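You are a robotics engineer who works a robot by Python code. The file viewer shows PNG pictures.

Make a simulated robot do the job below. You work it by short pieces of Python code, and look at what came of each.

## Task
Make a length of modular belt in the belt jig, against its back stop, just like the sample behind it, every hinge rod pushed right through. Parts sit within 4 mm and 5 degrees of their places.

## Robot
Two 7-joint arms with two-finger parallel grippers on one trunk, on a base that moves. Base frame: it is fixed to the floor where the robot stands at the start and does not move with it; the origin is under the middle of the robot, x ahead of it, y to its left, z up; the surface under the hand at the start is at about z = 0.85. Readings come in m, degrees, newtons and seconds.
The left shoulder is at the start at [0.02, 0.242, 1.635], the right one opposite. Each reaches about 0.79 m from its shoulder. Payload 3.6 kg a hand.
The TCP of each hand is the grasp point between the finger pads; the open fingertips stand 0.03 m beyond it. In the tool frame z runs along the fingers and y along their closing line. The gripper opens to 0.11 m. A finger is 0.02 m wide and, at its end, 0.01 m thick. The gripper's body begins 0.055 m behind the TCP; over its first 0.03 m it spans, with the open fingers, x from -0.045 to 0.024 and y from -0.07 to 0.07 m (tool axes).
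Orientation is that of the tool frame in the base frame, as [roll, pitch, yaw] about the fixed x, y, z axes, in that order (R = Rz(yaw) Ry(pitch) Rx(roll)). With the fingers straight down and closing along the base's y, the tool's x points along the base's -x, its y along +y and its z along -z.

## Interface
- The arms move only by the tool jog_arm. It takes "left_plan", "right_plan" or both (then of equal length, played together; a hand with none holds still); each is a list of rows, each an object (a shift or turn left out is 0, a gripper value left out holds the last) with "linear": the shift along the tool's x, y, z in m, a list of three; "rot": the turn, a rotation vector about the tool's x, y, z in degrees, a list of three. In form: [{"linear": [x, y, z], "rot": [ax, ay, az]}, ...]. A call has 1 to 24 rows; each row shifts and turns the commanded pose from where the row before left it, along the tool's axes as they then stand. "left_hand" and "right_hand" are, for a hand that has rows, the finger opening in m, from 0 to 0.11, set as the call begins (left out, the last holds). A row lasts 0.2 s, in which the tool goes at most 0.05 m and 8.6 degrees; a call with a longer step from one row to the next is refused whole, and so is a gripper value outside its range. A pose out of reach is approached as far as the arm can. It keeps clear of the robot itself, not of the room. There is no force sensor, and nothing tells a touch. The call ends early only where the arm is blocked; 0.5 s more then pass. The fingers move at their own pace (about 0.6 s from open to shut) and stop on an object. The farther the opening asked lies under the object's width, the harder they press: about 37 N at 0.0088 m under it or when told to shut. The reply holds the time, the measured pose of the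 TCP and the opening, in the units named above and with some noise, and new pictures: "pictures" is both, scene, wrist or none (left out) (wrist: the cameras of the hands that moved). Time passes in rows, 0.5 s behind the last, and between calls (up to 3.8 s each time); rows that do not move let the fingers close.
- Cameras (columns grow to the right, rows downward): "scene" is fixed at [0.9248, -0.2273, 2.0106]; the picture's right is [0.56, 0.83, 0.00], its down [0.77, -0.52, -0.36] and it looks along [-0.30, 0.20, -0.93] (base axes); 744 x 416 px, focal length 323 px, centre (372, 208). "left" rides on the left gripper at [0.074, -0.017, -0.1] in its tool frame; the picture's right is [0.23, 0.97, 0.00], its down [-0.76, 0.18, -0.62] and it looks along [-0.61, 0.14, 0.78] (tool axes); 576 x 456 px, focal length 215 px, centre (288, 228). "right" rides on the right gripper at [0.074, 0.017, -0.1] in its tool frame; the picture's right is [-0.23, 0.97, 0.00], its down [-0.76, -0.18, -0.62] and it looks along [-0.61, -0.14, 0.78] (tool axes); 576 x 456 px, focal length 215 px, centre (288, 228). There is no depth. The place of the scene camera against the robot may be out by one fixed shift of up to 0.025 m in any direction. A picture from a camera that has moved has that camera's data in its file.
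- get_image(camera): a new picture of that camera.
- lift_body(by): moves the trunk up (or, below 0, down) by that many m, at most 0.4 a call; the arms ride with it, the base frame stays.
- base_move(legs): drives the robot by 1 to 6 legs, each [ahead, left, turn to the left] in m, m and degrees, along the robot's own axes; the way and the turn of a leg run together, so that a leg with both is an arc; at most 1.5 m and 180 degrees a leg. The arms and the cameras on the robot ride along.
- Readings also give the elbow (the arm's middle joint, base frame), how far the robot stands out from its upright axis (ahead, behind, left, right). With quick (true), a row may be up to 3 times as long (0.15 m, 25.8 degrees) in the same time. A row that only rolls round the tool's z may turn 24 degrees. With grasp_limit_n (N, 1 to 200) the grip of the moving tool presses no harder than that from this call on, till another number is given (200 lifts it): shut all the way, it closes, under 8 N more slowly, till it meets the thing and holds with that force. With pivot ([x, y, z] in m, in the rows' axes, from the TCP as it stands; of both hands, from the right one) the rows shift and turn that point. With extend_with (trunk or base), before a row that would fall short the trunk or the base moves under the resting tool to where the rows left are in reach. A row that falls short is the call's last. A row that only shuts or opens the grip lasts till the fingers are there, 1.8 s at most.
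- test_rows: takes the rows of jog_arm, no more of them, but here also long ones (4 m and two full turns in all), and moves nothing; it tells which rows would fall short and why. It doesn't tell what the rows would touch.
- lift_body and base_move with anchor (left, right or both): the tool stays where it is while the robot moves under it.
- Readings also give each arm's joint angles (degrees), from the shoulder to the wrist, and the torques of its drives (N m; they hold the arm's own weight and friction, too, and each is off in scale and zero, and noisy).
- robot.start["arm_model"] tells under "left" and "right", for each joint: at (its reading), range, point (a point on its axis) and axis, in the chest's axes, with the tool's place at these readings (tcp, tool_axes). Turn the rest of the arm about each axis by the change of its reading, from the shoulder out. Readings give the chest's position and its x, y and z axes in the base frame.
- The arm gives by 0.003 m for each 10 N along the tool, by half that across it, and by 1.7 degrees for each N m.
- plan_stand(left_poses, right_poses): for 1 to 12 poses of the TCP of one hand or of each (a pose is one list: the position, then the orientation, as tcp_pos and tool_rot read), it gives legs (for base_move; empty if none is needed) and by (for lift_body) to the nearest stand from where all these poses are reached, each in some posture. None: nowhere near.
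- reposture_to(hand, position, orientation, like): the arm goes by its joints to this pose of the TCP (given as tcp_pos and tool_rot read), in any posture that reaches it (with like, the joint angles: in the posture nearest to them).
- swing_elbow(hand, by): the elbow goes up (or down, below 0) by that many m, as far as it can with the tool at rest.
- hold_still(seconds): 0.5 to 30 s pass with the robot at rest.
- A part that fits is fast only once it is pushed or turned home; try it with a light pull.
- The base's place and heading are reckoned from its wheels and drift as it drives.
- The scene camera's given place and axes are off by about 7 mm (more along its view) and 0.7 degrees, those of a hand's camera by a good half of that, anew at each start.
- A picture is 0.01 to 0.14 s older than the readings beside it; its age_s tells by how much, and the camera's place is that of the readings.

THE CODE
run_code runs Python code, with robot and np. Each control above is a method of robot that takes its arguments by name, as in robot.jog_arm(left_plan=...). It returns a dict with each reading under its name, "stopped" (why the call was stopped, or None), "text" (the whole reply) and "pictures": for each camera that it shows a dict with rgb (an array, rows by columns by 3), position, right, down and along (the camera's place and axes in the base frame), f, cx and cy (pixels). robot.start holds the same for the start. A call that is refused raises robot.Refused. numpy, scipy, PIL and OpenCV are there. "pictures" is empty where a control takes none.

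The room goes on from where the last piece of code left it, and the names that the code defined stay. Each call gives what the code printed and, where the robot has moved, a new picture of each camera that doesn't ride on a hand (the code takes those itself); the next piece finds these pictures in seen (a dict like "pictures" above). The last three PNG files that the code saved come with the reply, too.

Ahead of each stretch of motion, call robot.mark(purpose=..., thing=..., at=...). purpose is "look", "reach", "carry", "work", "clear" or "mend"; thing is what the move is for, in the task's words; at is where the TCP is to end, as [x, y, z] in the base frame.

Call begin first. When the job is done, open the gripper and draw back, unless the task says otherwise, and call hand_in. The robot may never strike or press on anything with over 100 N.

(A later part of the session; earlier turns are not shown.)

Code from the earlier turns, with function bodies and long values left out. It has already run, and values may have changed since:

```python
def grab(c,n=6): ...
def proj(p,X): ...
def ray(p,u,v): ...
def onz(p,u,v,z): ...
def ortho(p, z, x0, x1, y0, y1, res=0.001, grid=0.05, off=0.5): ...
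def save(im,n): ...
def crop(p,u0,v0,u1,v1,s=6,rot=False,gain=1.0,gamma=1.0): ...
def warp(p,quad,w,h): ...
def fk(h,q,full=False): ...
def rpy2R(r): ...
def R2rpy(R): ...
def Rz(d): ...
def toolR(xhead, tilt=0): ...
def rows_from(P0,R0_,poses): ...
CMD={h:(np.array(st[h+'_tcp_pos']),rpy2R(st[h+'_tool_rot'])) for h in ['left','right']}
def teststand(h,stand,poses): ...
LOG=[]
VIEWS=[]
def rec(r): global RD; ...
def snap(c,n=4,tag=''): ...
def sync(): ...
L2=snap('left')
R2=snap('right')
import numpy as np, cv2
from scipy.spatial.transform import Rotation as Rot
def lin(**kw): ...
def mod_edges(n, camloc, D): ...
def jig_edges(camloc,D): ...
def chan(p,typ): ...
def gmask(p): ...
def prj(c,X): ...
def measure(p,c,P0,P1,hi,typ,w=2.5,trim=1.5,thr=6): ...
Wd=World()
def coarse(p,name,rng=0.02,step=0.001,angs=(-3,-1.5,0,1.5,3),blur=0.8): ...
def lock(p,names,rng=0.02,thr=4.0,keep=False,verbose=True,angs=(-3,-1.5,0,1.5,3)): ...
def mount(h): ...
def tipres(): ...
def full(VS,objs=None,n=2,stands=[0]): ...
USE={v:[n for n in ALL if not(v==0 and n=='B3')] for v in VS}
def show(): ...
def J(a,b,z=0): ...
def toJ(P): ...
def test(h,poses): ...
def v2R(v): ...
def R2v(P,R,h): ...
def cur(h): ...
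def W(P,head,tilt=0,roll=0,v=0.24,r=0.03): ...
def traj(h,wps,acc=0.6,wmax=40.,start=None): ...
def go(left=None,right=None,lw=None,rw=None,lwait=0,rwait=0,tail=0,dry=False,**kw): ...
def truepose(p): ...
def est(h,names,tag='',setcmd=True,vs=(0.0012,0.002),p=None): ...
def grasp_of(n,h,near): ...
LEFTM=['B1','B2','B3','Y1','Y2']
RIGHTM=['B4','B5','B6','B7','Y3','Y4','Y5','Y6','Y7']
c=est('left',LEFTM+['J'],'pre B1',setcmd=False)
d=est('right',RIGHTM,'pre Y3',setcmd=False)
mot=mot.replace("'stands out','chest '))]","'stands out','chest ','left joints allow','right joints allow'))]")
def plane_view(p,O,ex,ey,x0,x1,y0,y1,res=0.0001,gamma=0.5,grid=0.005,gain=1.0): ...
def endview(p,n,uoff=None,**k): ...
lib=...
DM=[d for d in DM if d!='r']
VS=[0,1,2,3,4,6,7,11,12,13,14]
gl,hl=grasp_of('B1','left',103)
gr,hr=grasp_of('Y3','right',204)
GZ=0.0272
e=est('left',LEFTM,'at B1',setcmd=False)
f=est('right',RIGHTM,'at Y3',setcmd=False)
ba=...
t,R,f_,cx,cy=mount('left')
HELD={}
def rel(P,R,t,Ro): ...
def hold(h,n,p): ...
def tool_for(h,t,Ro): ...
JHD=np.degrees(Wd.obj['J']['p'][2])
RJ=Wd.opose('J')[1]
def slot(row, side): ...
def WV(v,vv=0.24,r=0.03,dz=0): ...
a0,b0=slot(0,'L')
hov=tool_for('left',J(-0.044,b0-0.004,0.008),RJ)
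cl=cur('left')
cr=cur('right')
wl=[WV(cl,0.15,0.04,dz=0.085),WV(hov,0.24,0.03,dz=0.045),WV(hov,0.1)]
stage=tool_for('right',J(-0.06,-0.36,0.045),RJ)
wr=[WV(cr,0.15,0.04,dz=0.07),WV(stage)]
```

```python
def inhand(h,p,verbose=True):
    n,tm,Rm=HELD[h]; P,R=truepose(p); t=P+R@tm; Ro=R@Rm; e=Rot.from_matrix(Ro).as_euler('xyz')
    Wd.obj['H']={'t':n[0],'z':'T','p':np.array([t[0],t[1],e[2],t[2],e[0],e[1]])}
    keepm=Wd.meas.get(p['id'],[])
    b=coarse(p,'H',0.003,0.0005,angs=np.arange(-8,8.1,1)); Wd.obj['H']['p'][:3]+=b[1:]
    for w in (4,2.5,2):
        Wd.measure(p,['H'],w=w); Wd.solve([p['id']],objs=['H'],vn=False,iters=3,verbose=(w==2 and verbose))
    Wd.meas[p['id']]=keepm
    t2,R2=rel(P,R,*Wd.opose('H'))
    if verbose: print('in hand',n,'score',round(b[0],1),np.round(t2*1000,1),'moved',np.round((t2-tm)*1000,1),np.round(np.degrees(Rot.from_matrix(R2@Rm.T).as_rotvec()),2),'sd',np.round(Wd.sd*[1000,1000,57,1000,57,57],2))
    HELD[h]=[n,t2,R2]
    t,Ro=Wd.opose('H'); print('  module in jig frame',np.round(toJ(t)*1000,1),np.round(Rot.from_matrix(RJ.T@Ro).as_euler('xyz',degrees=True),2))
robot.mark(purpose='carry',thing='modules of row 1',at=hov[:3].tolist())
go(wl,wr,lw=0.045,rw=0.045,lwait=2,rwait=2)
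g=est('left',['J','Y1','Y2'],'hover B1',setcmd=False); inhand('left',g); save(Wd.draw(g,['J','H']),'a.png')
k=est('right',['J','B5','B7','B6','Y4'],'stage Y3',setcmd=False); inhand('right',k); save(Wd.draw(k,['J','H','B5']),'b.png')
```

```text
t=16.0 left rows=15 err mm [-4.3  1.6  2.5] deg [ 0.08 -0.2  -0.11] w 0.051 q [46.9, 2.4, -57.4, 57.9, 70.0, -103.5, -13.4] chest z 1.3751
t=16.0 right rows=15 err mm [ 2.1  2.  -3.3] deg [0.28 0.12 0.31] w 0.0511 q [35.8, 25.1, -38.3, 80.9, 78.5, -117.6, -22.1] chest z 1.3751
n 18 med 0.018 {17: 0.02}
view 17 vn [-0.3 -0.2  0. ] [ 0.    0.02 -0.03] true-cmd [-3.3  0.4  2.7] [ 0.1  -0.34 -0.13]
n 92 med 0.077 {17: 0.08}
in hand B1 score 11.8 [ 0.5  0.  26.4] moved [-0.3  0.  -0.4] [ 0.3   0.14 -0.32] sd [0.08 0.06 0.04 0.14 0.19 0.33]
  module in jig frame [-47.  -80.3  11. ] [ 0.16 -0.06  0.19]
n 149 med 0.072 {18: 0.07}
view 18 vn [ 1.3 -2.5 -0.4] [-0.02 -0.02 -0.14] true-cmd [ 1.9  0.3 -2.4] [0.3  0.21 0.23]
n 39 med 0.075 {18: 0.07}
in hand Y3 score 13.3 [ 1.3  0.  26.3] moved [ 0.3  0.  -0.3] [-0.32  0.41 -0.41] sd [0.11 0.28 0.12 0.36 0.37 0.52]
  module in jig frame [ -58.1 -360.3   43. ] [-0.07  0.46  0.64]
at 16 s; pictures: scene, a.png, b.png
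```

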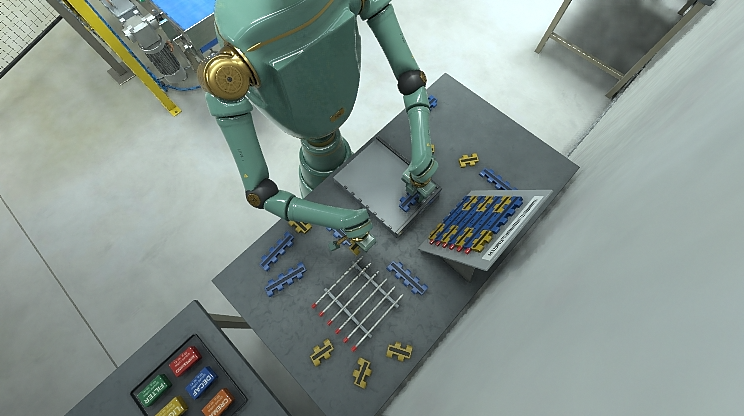

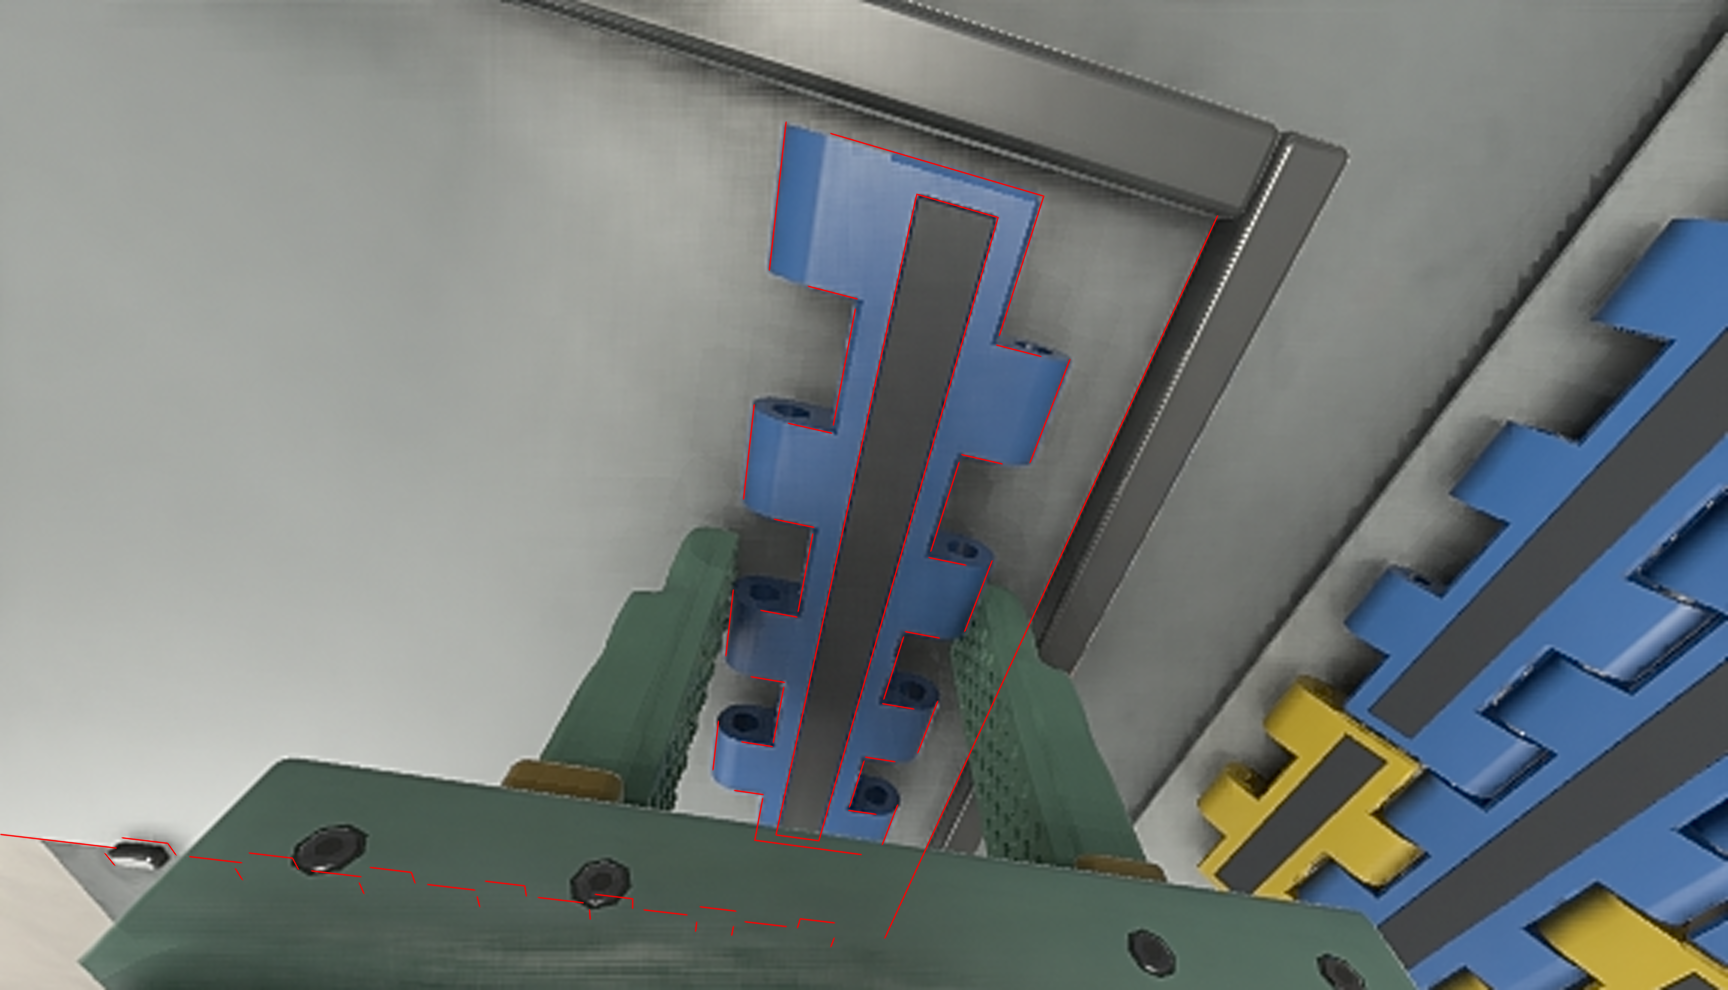

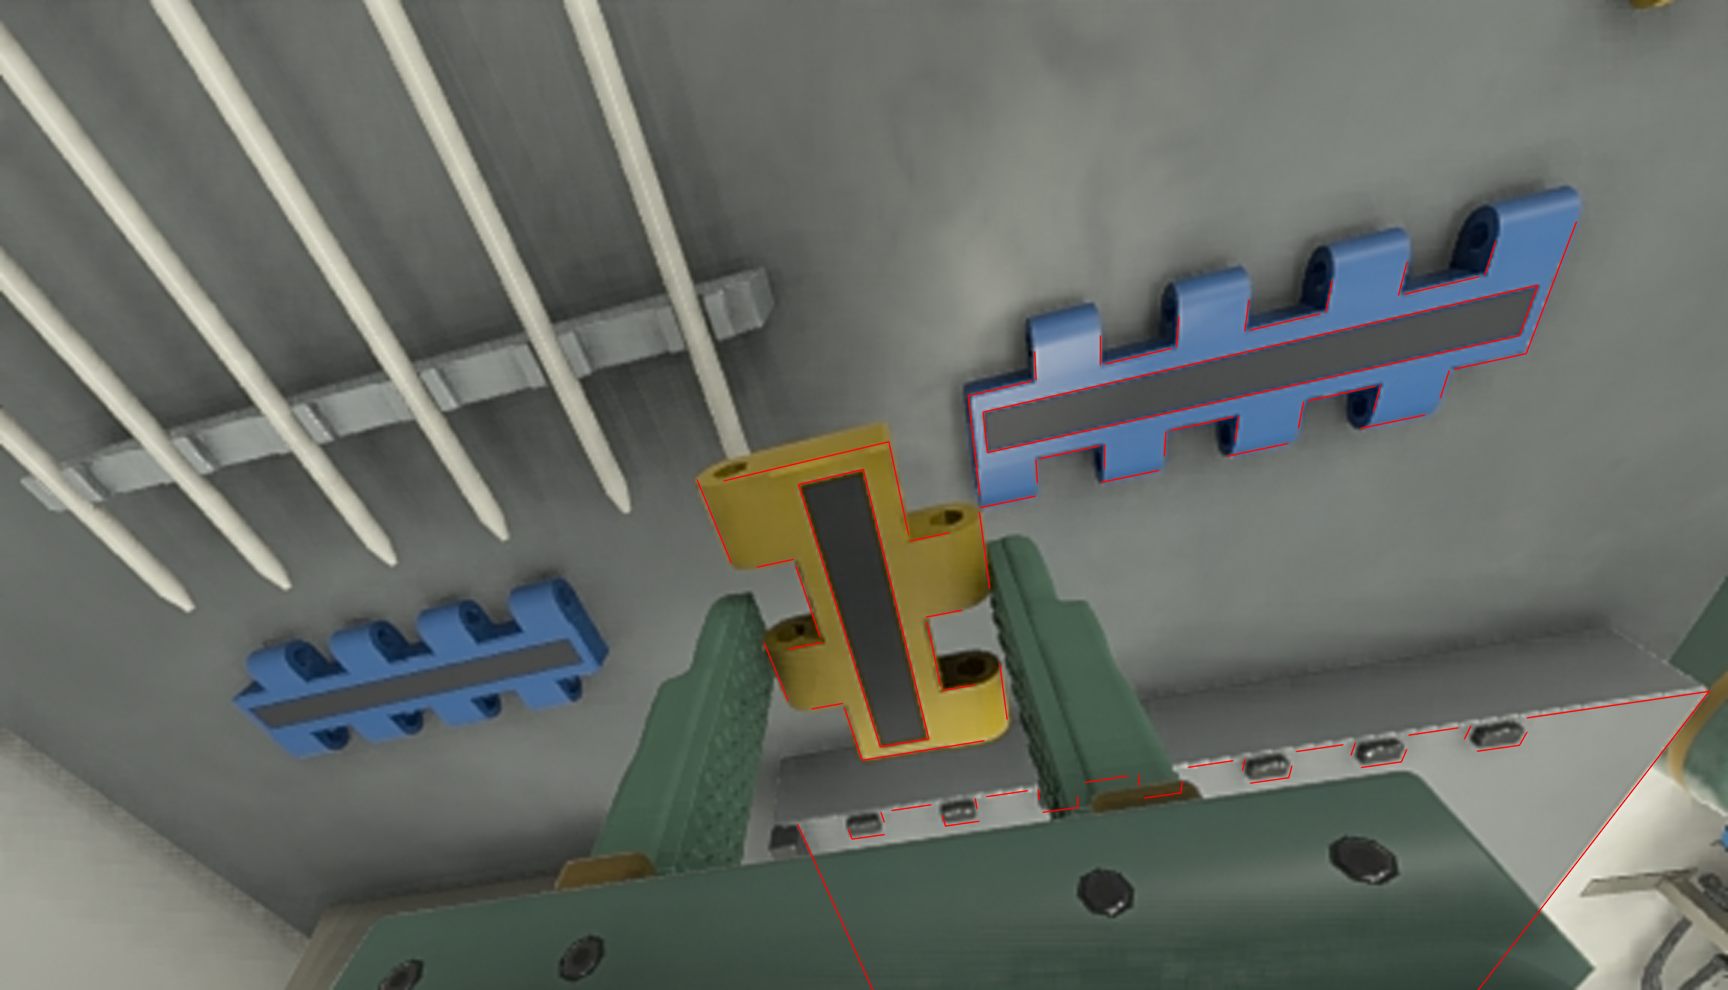

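```python
lib=lib.replace("if camloc[1]<-0.01: add","if camloc[1]<=0: add").replace("elif camloc[1]>0.01: add","else: add"); exec(lib)
g2=est('left',['J'],'hover B1 again',setcmd=False); print(g['position'],g2['position'],np.abs(g['rgb']-g2['rgb']).mean())
inhand('left',g2)
save(np.vstack([plane_view(g2,J(0,0,0),-RJ[:,1],RJ[:,2],-0.02,0.08,-0.01,0.03,gamma=0.8),plane_view(R2,J(0,0,0),-RJ[:,1],RJ[:,2],-0.02,0.08,-0.01,0.03,gamma=0.8),plane_view(R2,J(0,0,0),RJ[:,0],RJ[:,2],-0.08,0.02,-0.01,0.03,gamma=0.8)]),'a.png')
save(Wd.draw(g2,['J','H'],box=(200,0,480,230),sc=6),'b.png')
for l in LOG[-4:]: print(l['time'],l['left_tcp_pos'],l['left_tool_rot'],l['right_tcp_pos'],l['right_tool_rot'],l['chest position'],l['chest axes'][2])
print(cur('left'),cur('right'))
```

```text
n 25 med 0.032 {19: 0.03}
view 19 vn [-0.3 -0.2  0. ] [ 0.01  0.02 -0.02] true-cmd [-3.3  0.4  2.7] [ 0.11 -0.35 -0.11]
[0.5891 0.2357 1.031 ] [0.5891 0.2357 1.031 ] 1.658527
n 91 med 0.074 {19: 0.07}
in hand B1 score 11.8 [ 0.5 -0.  26.4] moved [-0. -0.  0.] [ 0.03 -0.01  0.  ] sd [0.08 0.06 0.04 0.14 0.19 0.33]
  module in jig frame [-46.9 -80.3  11. ] [ 0.16 -0.03  0.2 ]
8.2 [0.4145, 0.4855, 1.0607] [179.9, 0.1, 100.3] [0.5375, -0.4885, 1.0583] [-180.0, 0.3, -156.3] [0.1615, 0.0195, 1.5101] [0.005, 0.0011, 1.0]
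10.5 [0.4152, 0.4879, 0.927] [-179.9, 0.0, 100.4] [0.538, -0.4904, 0.9251] [-180.0, 0.3, -156.3] [0.1708, 0.0226, 1.375] [0.0308, 0.0068, 0.9995]
11.8 [0.4117, 0.4872, 0.8803] [-179.8, 0.1, 100.4] [0.5381, -0.4923, 0.8807] [-180.0, -0.1, -155.7] [0.1708, 0.0229, 1.375] [0.0309, 0.0071, 0.9995]
16.0 [0.6214, 0.1686, 0.9308] [179.9, -0.1, 102.9] [0.6744, -0.1045, 0.9619] [180.0, 0.2, -76.4] [0.1713, 0.0209, 1.3751] [0.0314, 0.0068, 0.9995]
[ 6.25733868e-01  1.67026939e-01  9.28317062e-01  1.03007187e+02
 -6.78146609e-02  1.15829183e-01] [ 6.72309069e-01 -1.06545722e-01  9.65227757e-01  2.83293111e+02
 -9.65375147e-02  5.27186131e-02]
at 16 s; pictures: a.png, b.png
```

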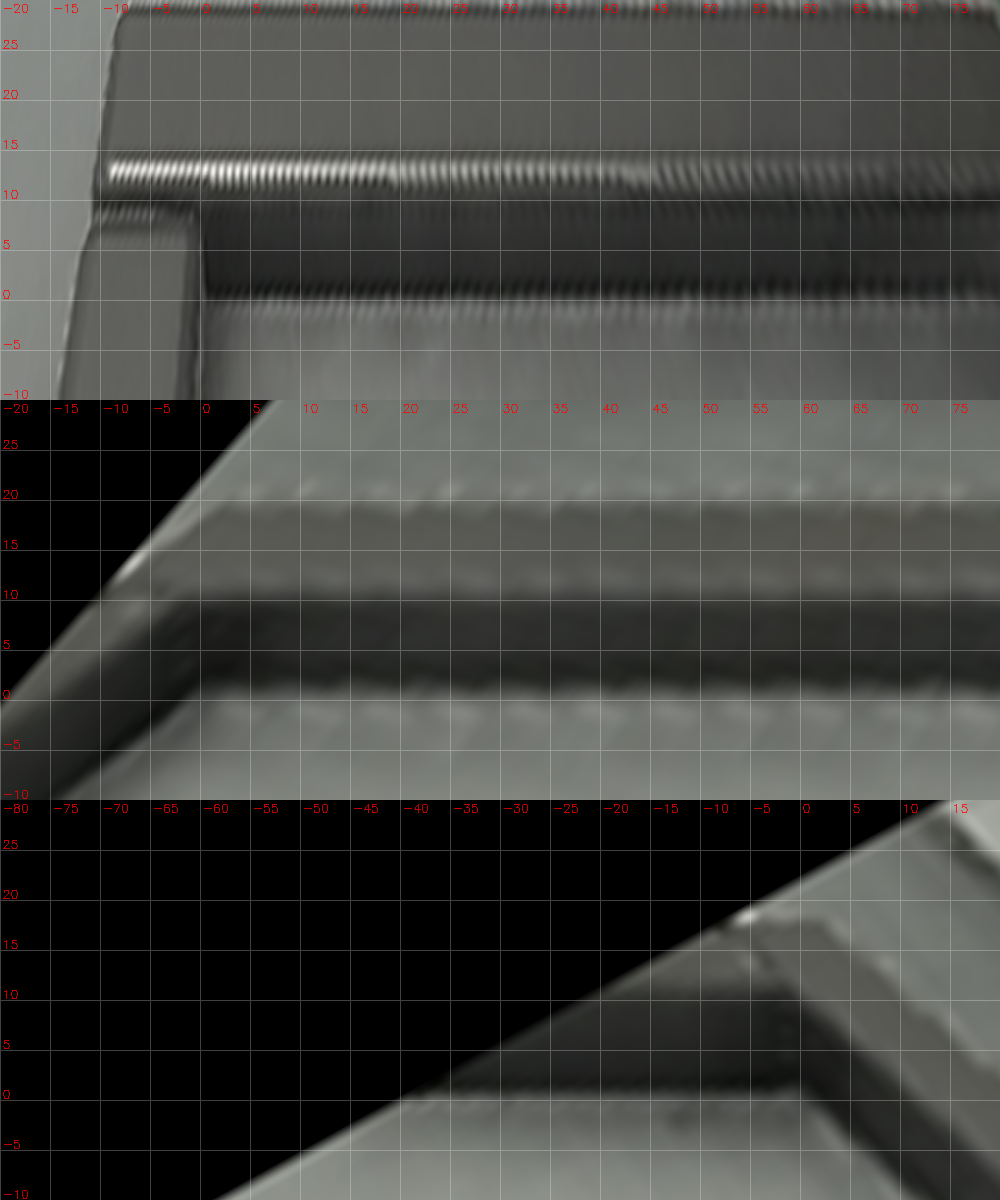

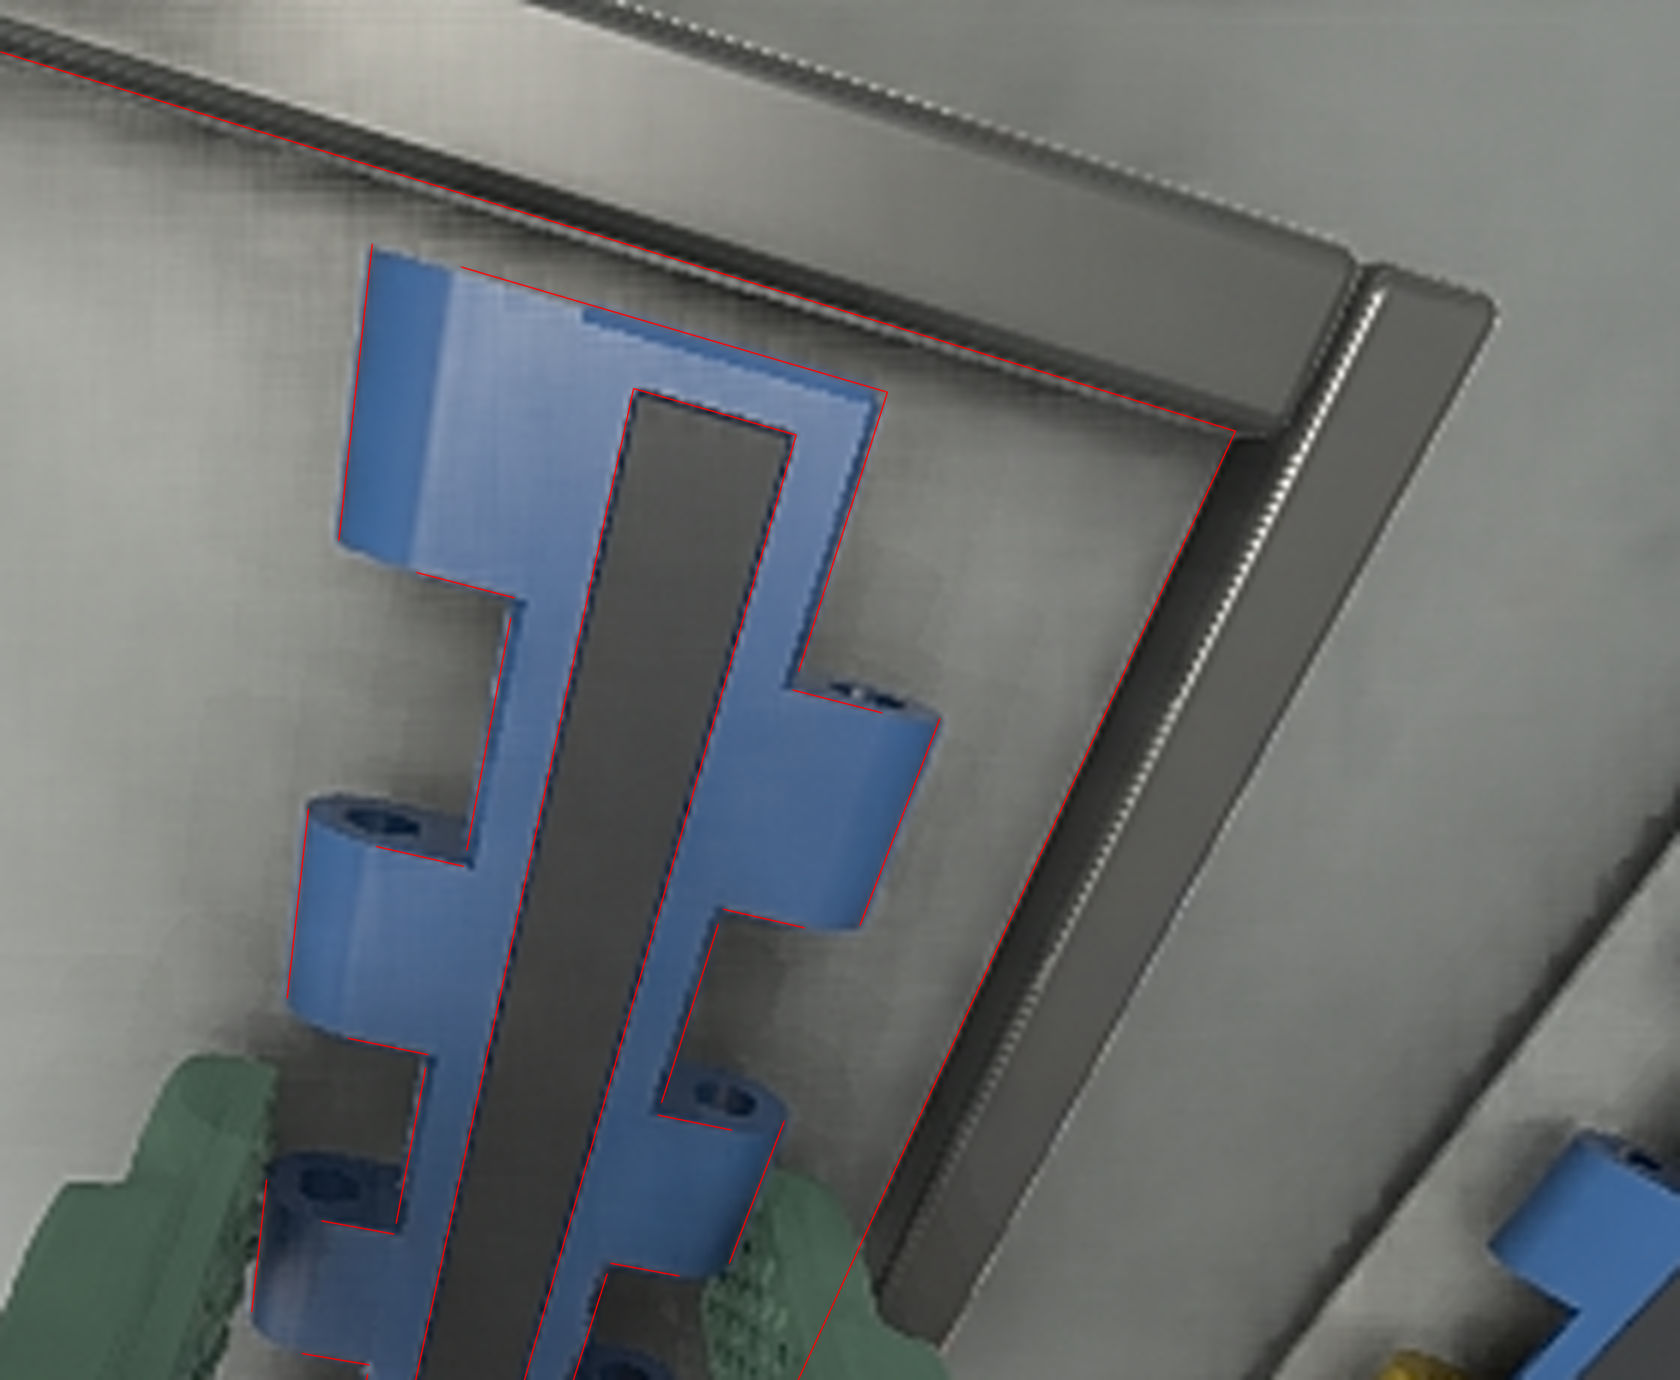

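```python
OFF={'left':np.zeros(6),'right':np.zeros(6)}
def setoff(h,p):
    OFF[h]=R2v(*truepose(p),h)-cur(h); return OFF[h]
def T(h,v,vv=0.24,r=0.03,dz=0,k=1.0): return WV(np.array(v)-k*OFF[h],vv,r,dz)
print(np.round(setoff('left',g2),4),np.round(setoff('right',k),4))
tgt=tool_for('left',J(-0.0435,-0.0773,0.0),RJ)
go([T('left',tgt,0.04)])
p=est('left',['J'],'down B1',setcmd=False); inhand('left',p)
save(Wd.draw(p,['J','H'],box=(150,0,480,300),sc=5),'b.png')
```

```text
[-0.0033  0.0004  0.0027 -0.1108 -0.0304 -0.3611] [ 1.900e-03  3.000e-04 -2.400e-03  2.314e-01  3.441e-01 -1.367e-01]
t=16.7 left rows=2 err mm [-2.3  0.9  4.2] deg [ 0.17 -0.32 -0.  ] w 0.051 q [47.4, 1.4, -57.5, 53.8, 68.7, -100.2, -16.7] chest z 1.3761
n 23 med 0.035 {20: 0.04}
view 20 vn [0.7 0.3 0.8] [-0.   -0.   -0.01] true-cmd [-1.9  0.8  3.7] [ 0.12 -0.33 -0.03]
n 93 med 0.062 {20: 0.06}
in hand B1 score 11.5 [ 0.5 -0.1 26.1] moved [-0.  -0.1 -0.3] [ 0.41  0.05 -0.52] sd [0.07 0.06 0.04 0.14 0.19 0.32]
  module in jig frame [-42.2 -77.2   1.3] [0.07 0.43 0.6 ]
at 17 s; pictures: scene, b.png
```

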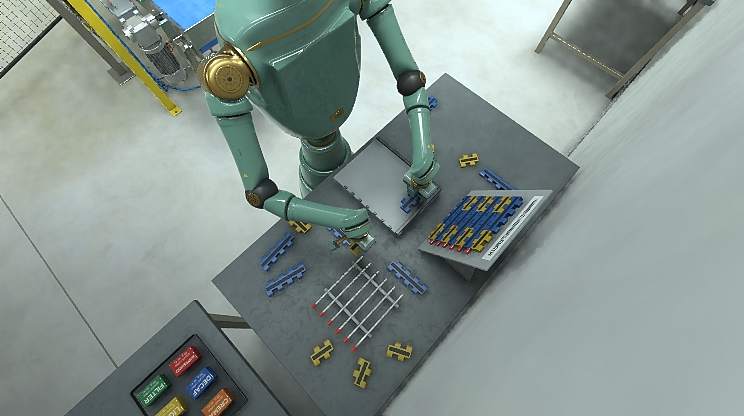

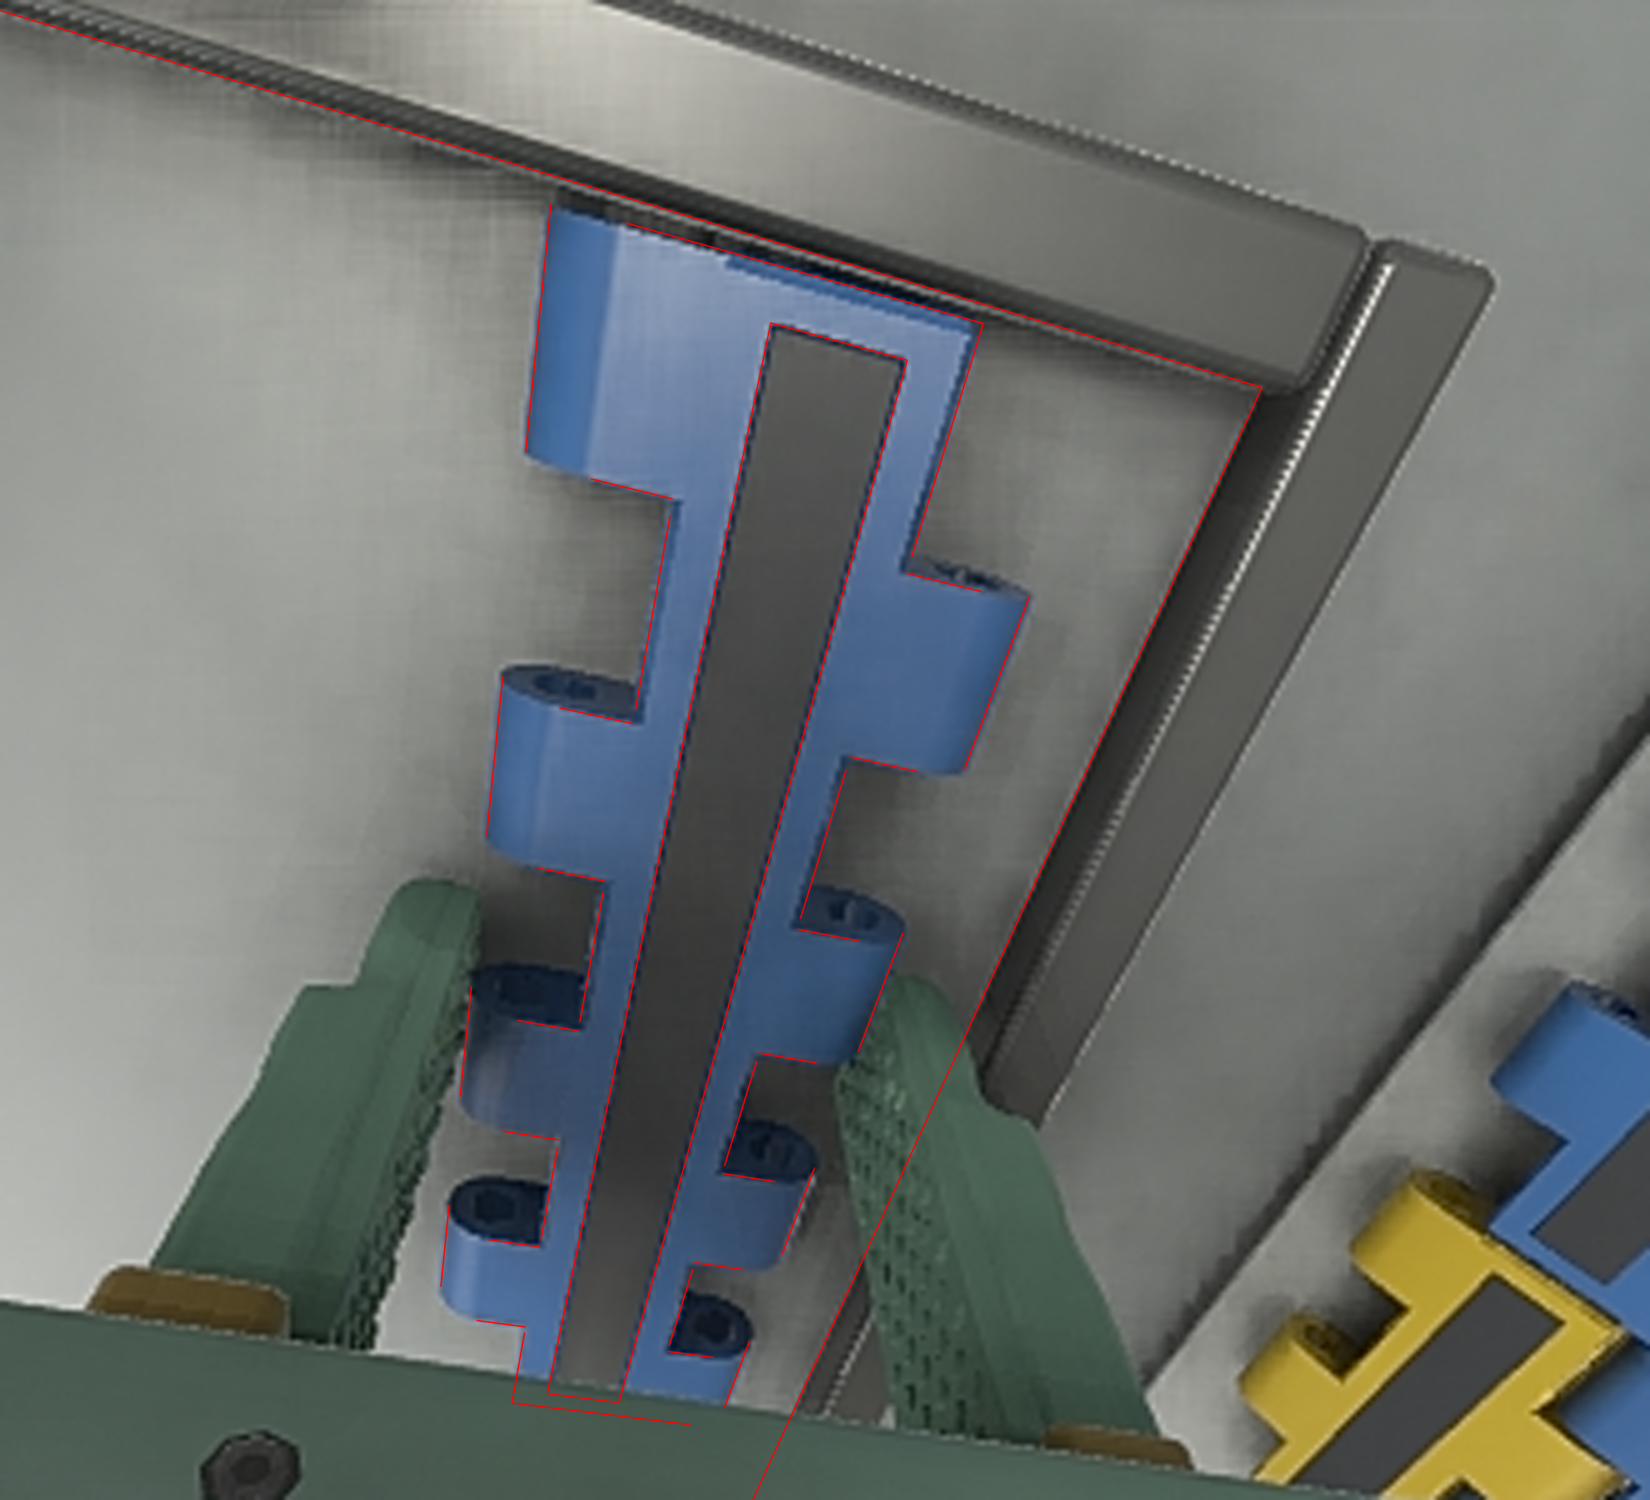

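```python
PW=0.058; PTH=13.0
def pushpose(h,Rv,a_e,b,z_e=0.0042,th=PTH,w=PW):
    # Rv: upright tool orientation; the near pad's lowest tip edge goes to jig point (a_e,b,z_e)
    R=Rot.from_rotvec(-np.radians(th)*RJ[:,1]).as_matrix()@Rv
    s=-np.sign(Rv[:,1]@RJ[:,0]); e=np.array([0,s*w/2,0.025])
    z_e=z_e+0.0098*abs(Rv[2,0])
    return R2v(J(a_e,b,z_e)-R@e,R,h)
def a_edge(c,z_e=0.0042,th=PTH): return c-0.019-(0.0065-(0.0065-z_e)*np.sin(np.radians(th)))/np.cos(np.radians(th))
def placed(h,name=None):
    n=name or HELD[h][0]; t,Ro=Wd.opose('H'); ps=np.arctan2(Ro[1,0],Ro[0,0]); ps=(ps-np.radians(JHD)+np.pi/2)%np.pi-np.pi/2+np.radians(JHD)
    Wd.obj[n+'j']={'t':n[0],'z':'P','p':np.array([t[0],t[1],ps])}; return n+'j'
def jpos(n):
    t,Ro=Wd.opose(n); q=toJ(t); return np.array([q[0]*1000,q[1]*1000,np.degrees(Wd.obj[n]['p'][2])-JHD])
def look(h,fixed,free,tag='',vs=(0.001,0.002),rng=0.003,verbose=True,p=None):
    p=p or snap(h,4,tag)
    for w in (4,3):
        if Wd.measure(p,fixed,w=w)>3: Wd.solve([p['id']],iters=3,verbose=False,vs=vs)
    for n in free:
        b=coarse(p,n,rng,0.0005,angs=np.arange(-3,3.1,0.5)); Wd.obj[n]['p'][:3]+=b[1:]
    for w in (3,2,2):
        Wd.measure(p,fixed+free,w=w); Wd.solve([p['id']],objs=free,iters=3,verbose=False,vs=vs)
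    USE[p['id']]=fixed+free
    o=setoff(h,p)
    if verbose:
        print('view',p['id'],'n',len(Wd.meas[p['id']]),'vn',np.round(Wd.vn[p['id']][:3]*1000,1),np.round(np.degrees(Wd.vn[p['id']][3:]),2),'off',np.round(o*[1000,1000,1000,1,1,1],2))
        for n in free: print('  ',n,np.round(jpos(n),2),sum(m[0]==n for m in Wd.meas[p['id']]))
    return p
setoff('left',p); nm=placed('left'); Rv=toolR(JHD+90); tb=toJ(truepose(p)[0]); print(tb)
pre=pushpose('left',Rv,-0.0422-0.029,tb[1]); print(pre,cur('left')+OFF['left'])
robot.mark(purpose='work',thing='push blue module of row 1 against the back stop',at=pushpose('left',Rv,a_edge(-0.0255),tb[1])[:3].tolist())
go([T('left',pre,0.06)],lw=PW,lwait=2)
p=look('left',['J'],['B1j'],'rolled B1')
save(Wd.draw(p,['J','B1j'],box=(120,0,500,300),sc=4),'b.png')
```

```text
[-0.04217705 -0.07762169  0.02744645]
[  0.6202659    0.1701723    0.92865929 102.98460102   0.
 -13.        ] [ 6.26492499e-01  1.71608066e-01  9.21022909e-01  1.02770752e+02
  4.74988968e-02 -2.02636707e-01]
t=18.5 left rows=6 err mm [-3.8 -0.2  1.9] deg [ 0.05  0.88 -0.22] w 0.0584 q [42.7, 7.3, -61.0, 69.9, 58.2, -96.7, -9.0] chest z 1.3742
view 21 n 110 vn [ 2.1  0.4 -0.4] [ 0.01 -0.09 -0.03] off [-1.22 -0.75  1.82 -0.26 -0.35  0.77]
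   B1j [-41.53 -78.66   0.67] 92
at 18 s; pictures: scene, b.png
```

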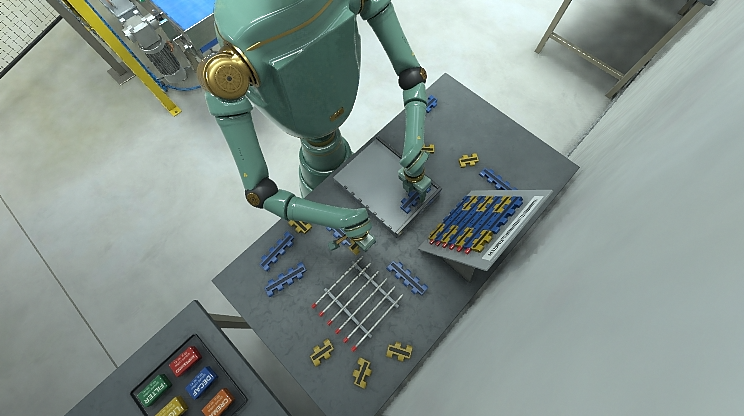

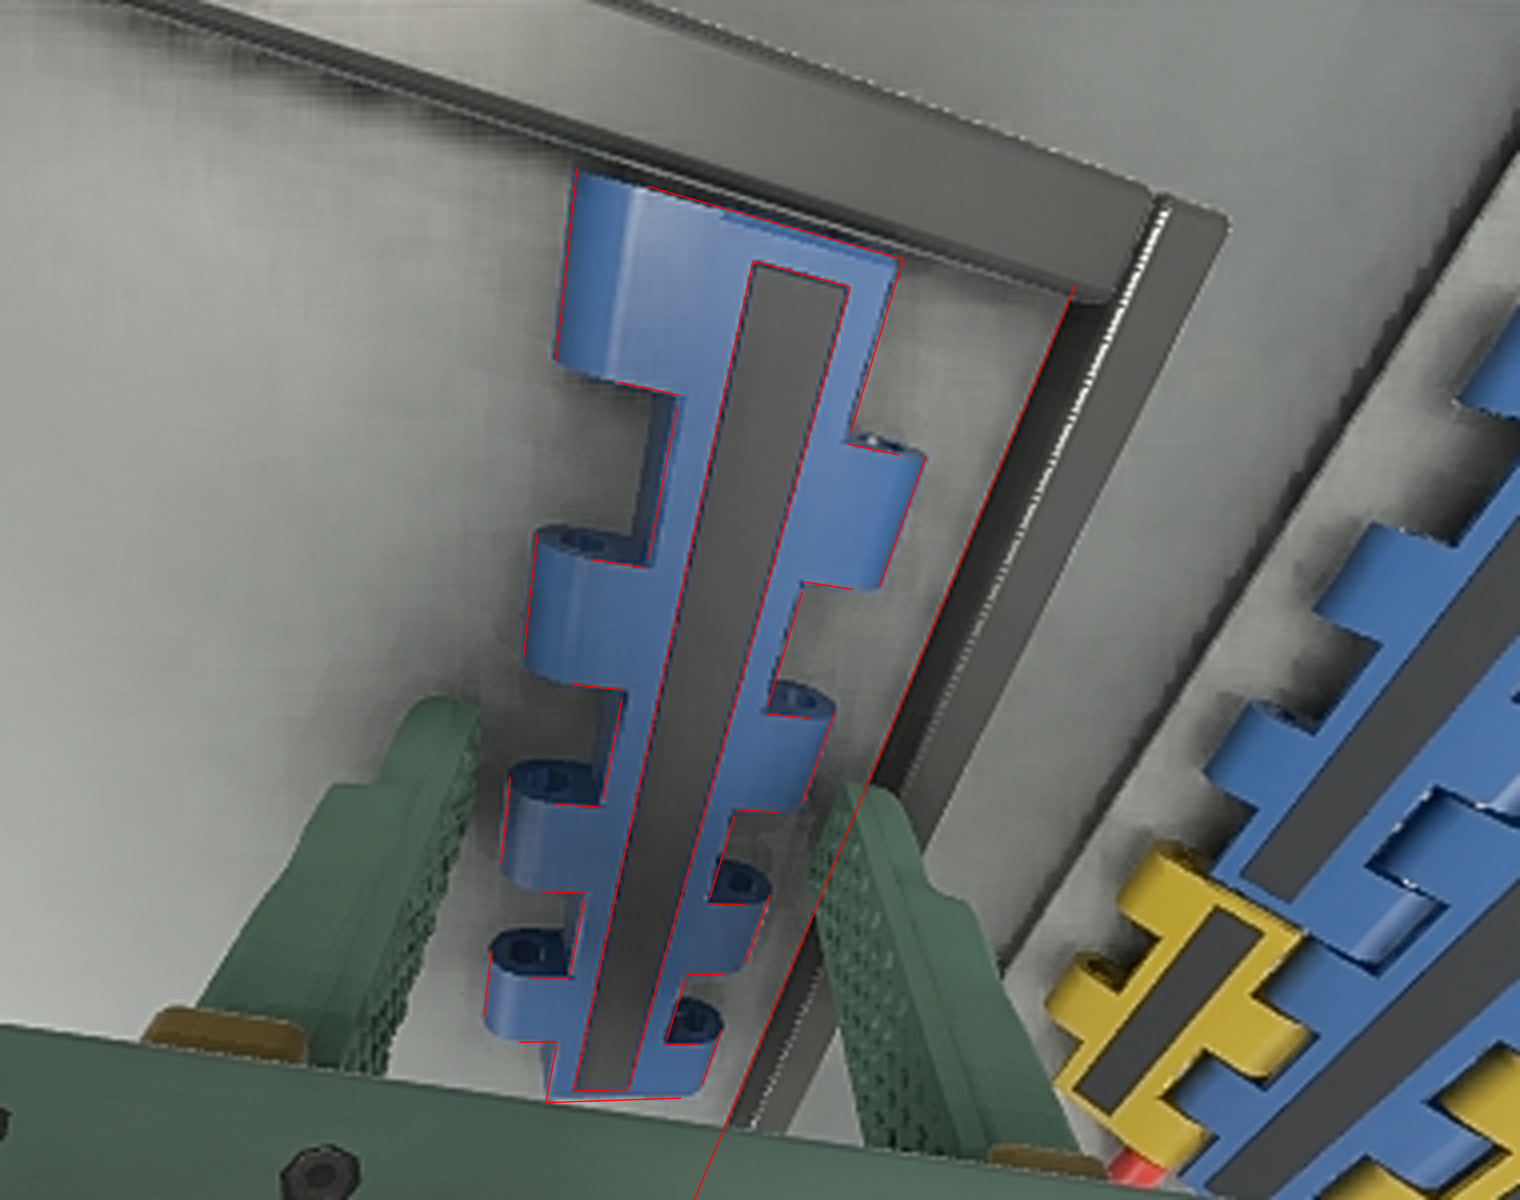

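```python
lib=lib.replace("""    if camloc[1]<=0: add([Lp,Z,Z],[Z,Z,Z],[0,-1,0],'fence')
    else: add([Lp,Z,lin(hf=1)],[Z,Z,lin(hf=1)],[0,-1,0],'fencetop')
    if camloc[0]<-0.01: add([Z,W,Z],[Z,Z,Z],[-1,0,0],'back')
    add([Lp,W,Z],[Lp,Z,Z],[1,0,0],'front')""","""    for i in range(8):
        if camloc[1]<=-0.025: add([Lp*i/8,Z,Z],[Lp*(i+1)/8,Z,Z],[0,-1,0],'fence')
    for i in range(6):
        if camloc[0]<-0.02: add([Z,W*i/6,Z],[Z,W*(i+1)/6,Z],[-1,0,0],'back')
        add([Lp,W*i/6,Z],[Lp,W*(i+1)/6,Z],[1,0,0],'front')""")
exec(lib)
def tipJ(h,p,w=PW):
    P,R=truepose(p); s=-np.sign(R[:,1]@RJ[:,0]); return toJ(P+R@np.array([0,s*w/2,0.025]))
e0=tipJ('left',p); print(e0)
end=pushpose('left',Rv,a_edge(-0.0255+0.0008),e0[1]+0.0003)
go([T('left',end,0.04)])
p=snap('left',4,'pushed B1'); Wd.obj['B1j']['p'][:2]+=RJ[:2,0]*0.016
look('left',['J'],['B1j'],p=p); print(tipJ('left',p),a_edge(-0.0255))
save(Wd.draw(p,['J','B1j'],box=(120,0,500,300),sc=4),'b.png')
```

```text
[-0.07146632 -0.07907673  0.0027767 ]
t=19.3 left rows=3 err mm [-6.   0.7  1.3] deg [-0.01  0.69 -0.04] w 0.0591 q [44.5, 6.0, -60.7, 65.4, 57.0, -93.0, -12.0] chest z 1.3742
view 22 n 106 vn [1.4 0.3 0.5] [ 0.02 -0.07 -0.11] off [-3.19 -2.24  0.63 -0.16 -0.16  0.7 ]
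   B1j [-2.656e+01 -7.940e+01  4.000e-02] 92
[-0.05205698 -0.07992495  0.00298034] -0.050639979861068246
at 19 s; pictures: scene, b.png
```

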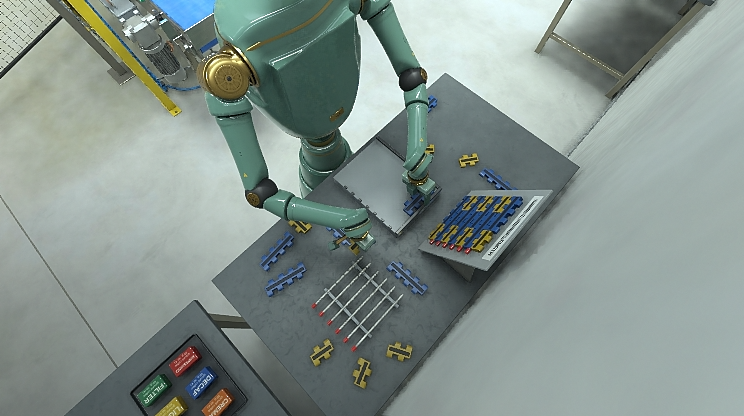

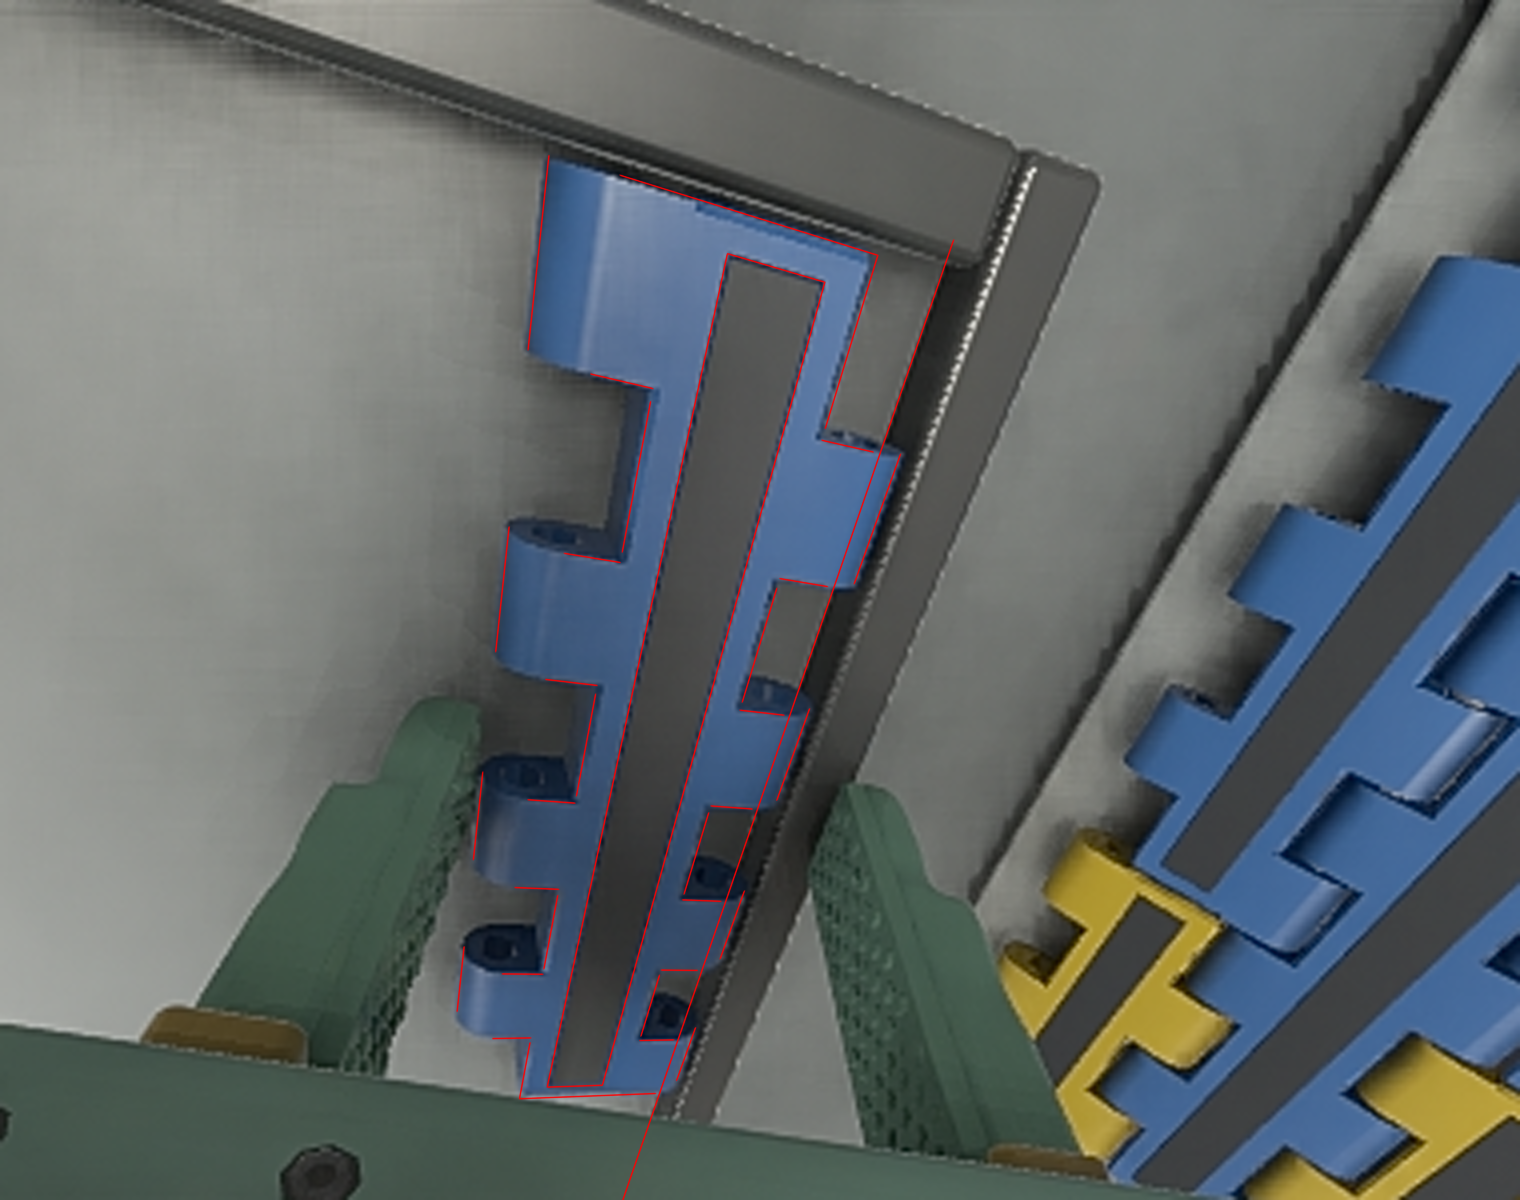

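```python
lib=lib.replace("    for i in range(6):\n","    for i in range(8):\n        if abs(camloc[1])<0.06 and camloc[2]<0.3: add([Lp*i/8,lin(wf=1),lin(one=0.0105)],[Lp*(i+1)/8,lin(wf=1),lin(one=0.0105)],[0,1,0],'fout')\n    for i in range(6):\n",1)
exec(lib); ba=ba.replace("'bot':0.4}","'bot':0.4,'fout':0.7}"); exec(ba); Wd.__class__=World
Wd.D['wf']=Wd.D0['wf']=0.012
p22=p
for q in (g2,VIEWS[20],VIEWS[21],p22):
    c_=Wd.campose(q); M=[]
    Wd.measure(q,['J'],w=9,kinds=['fout']); print(q['id'],[round(float(m[5]),1) for m in Wd.meas[q['id']]])
Wd.measure(L2,['J'],w=3,kinds=['fout']); print([round(float(m[5]),1) for m in Wd.meas[L2['id']]])
save(np.hstack([plane_view(q,J(0,0,0.0105),-RJ[:,1],RJ[:,0],-0.02,0.02,-0.08,0.02,gamma=0.8) for q in (g2,VIEWS[20],VIEWS[21],p22)]),'a.png')
```

```text
19 [-3.0, -2.9, -2.8, -2.9, -2.8, -3.0, -3.0, -3.1, -3.1]
20 [-3.1, -2.7, -2.8, -2.6, -2.6, -2.7, -2.8, -2.9, -2.9, -2.9]
21 [-7.0, -7.0, -7.2, -7.2, -7.5, -7.5, -7.8, -7.9]
22 []
[-0.5, -0.4, -0.5, -0.5, -0.4, -0.4, -0.4, -0.4, -0.4, -0.4, -0.4, -0.4, -0.4, -0.5, -0.5, -0.6, -0.7, -0.7]
at 19 s; pictures: a.png
```

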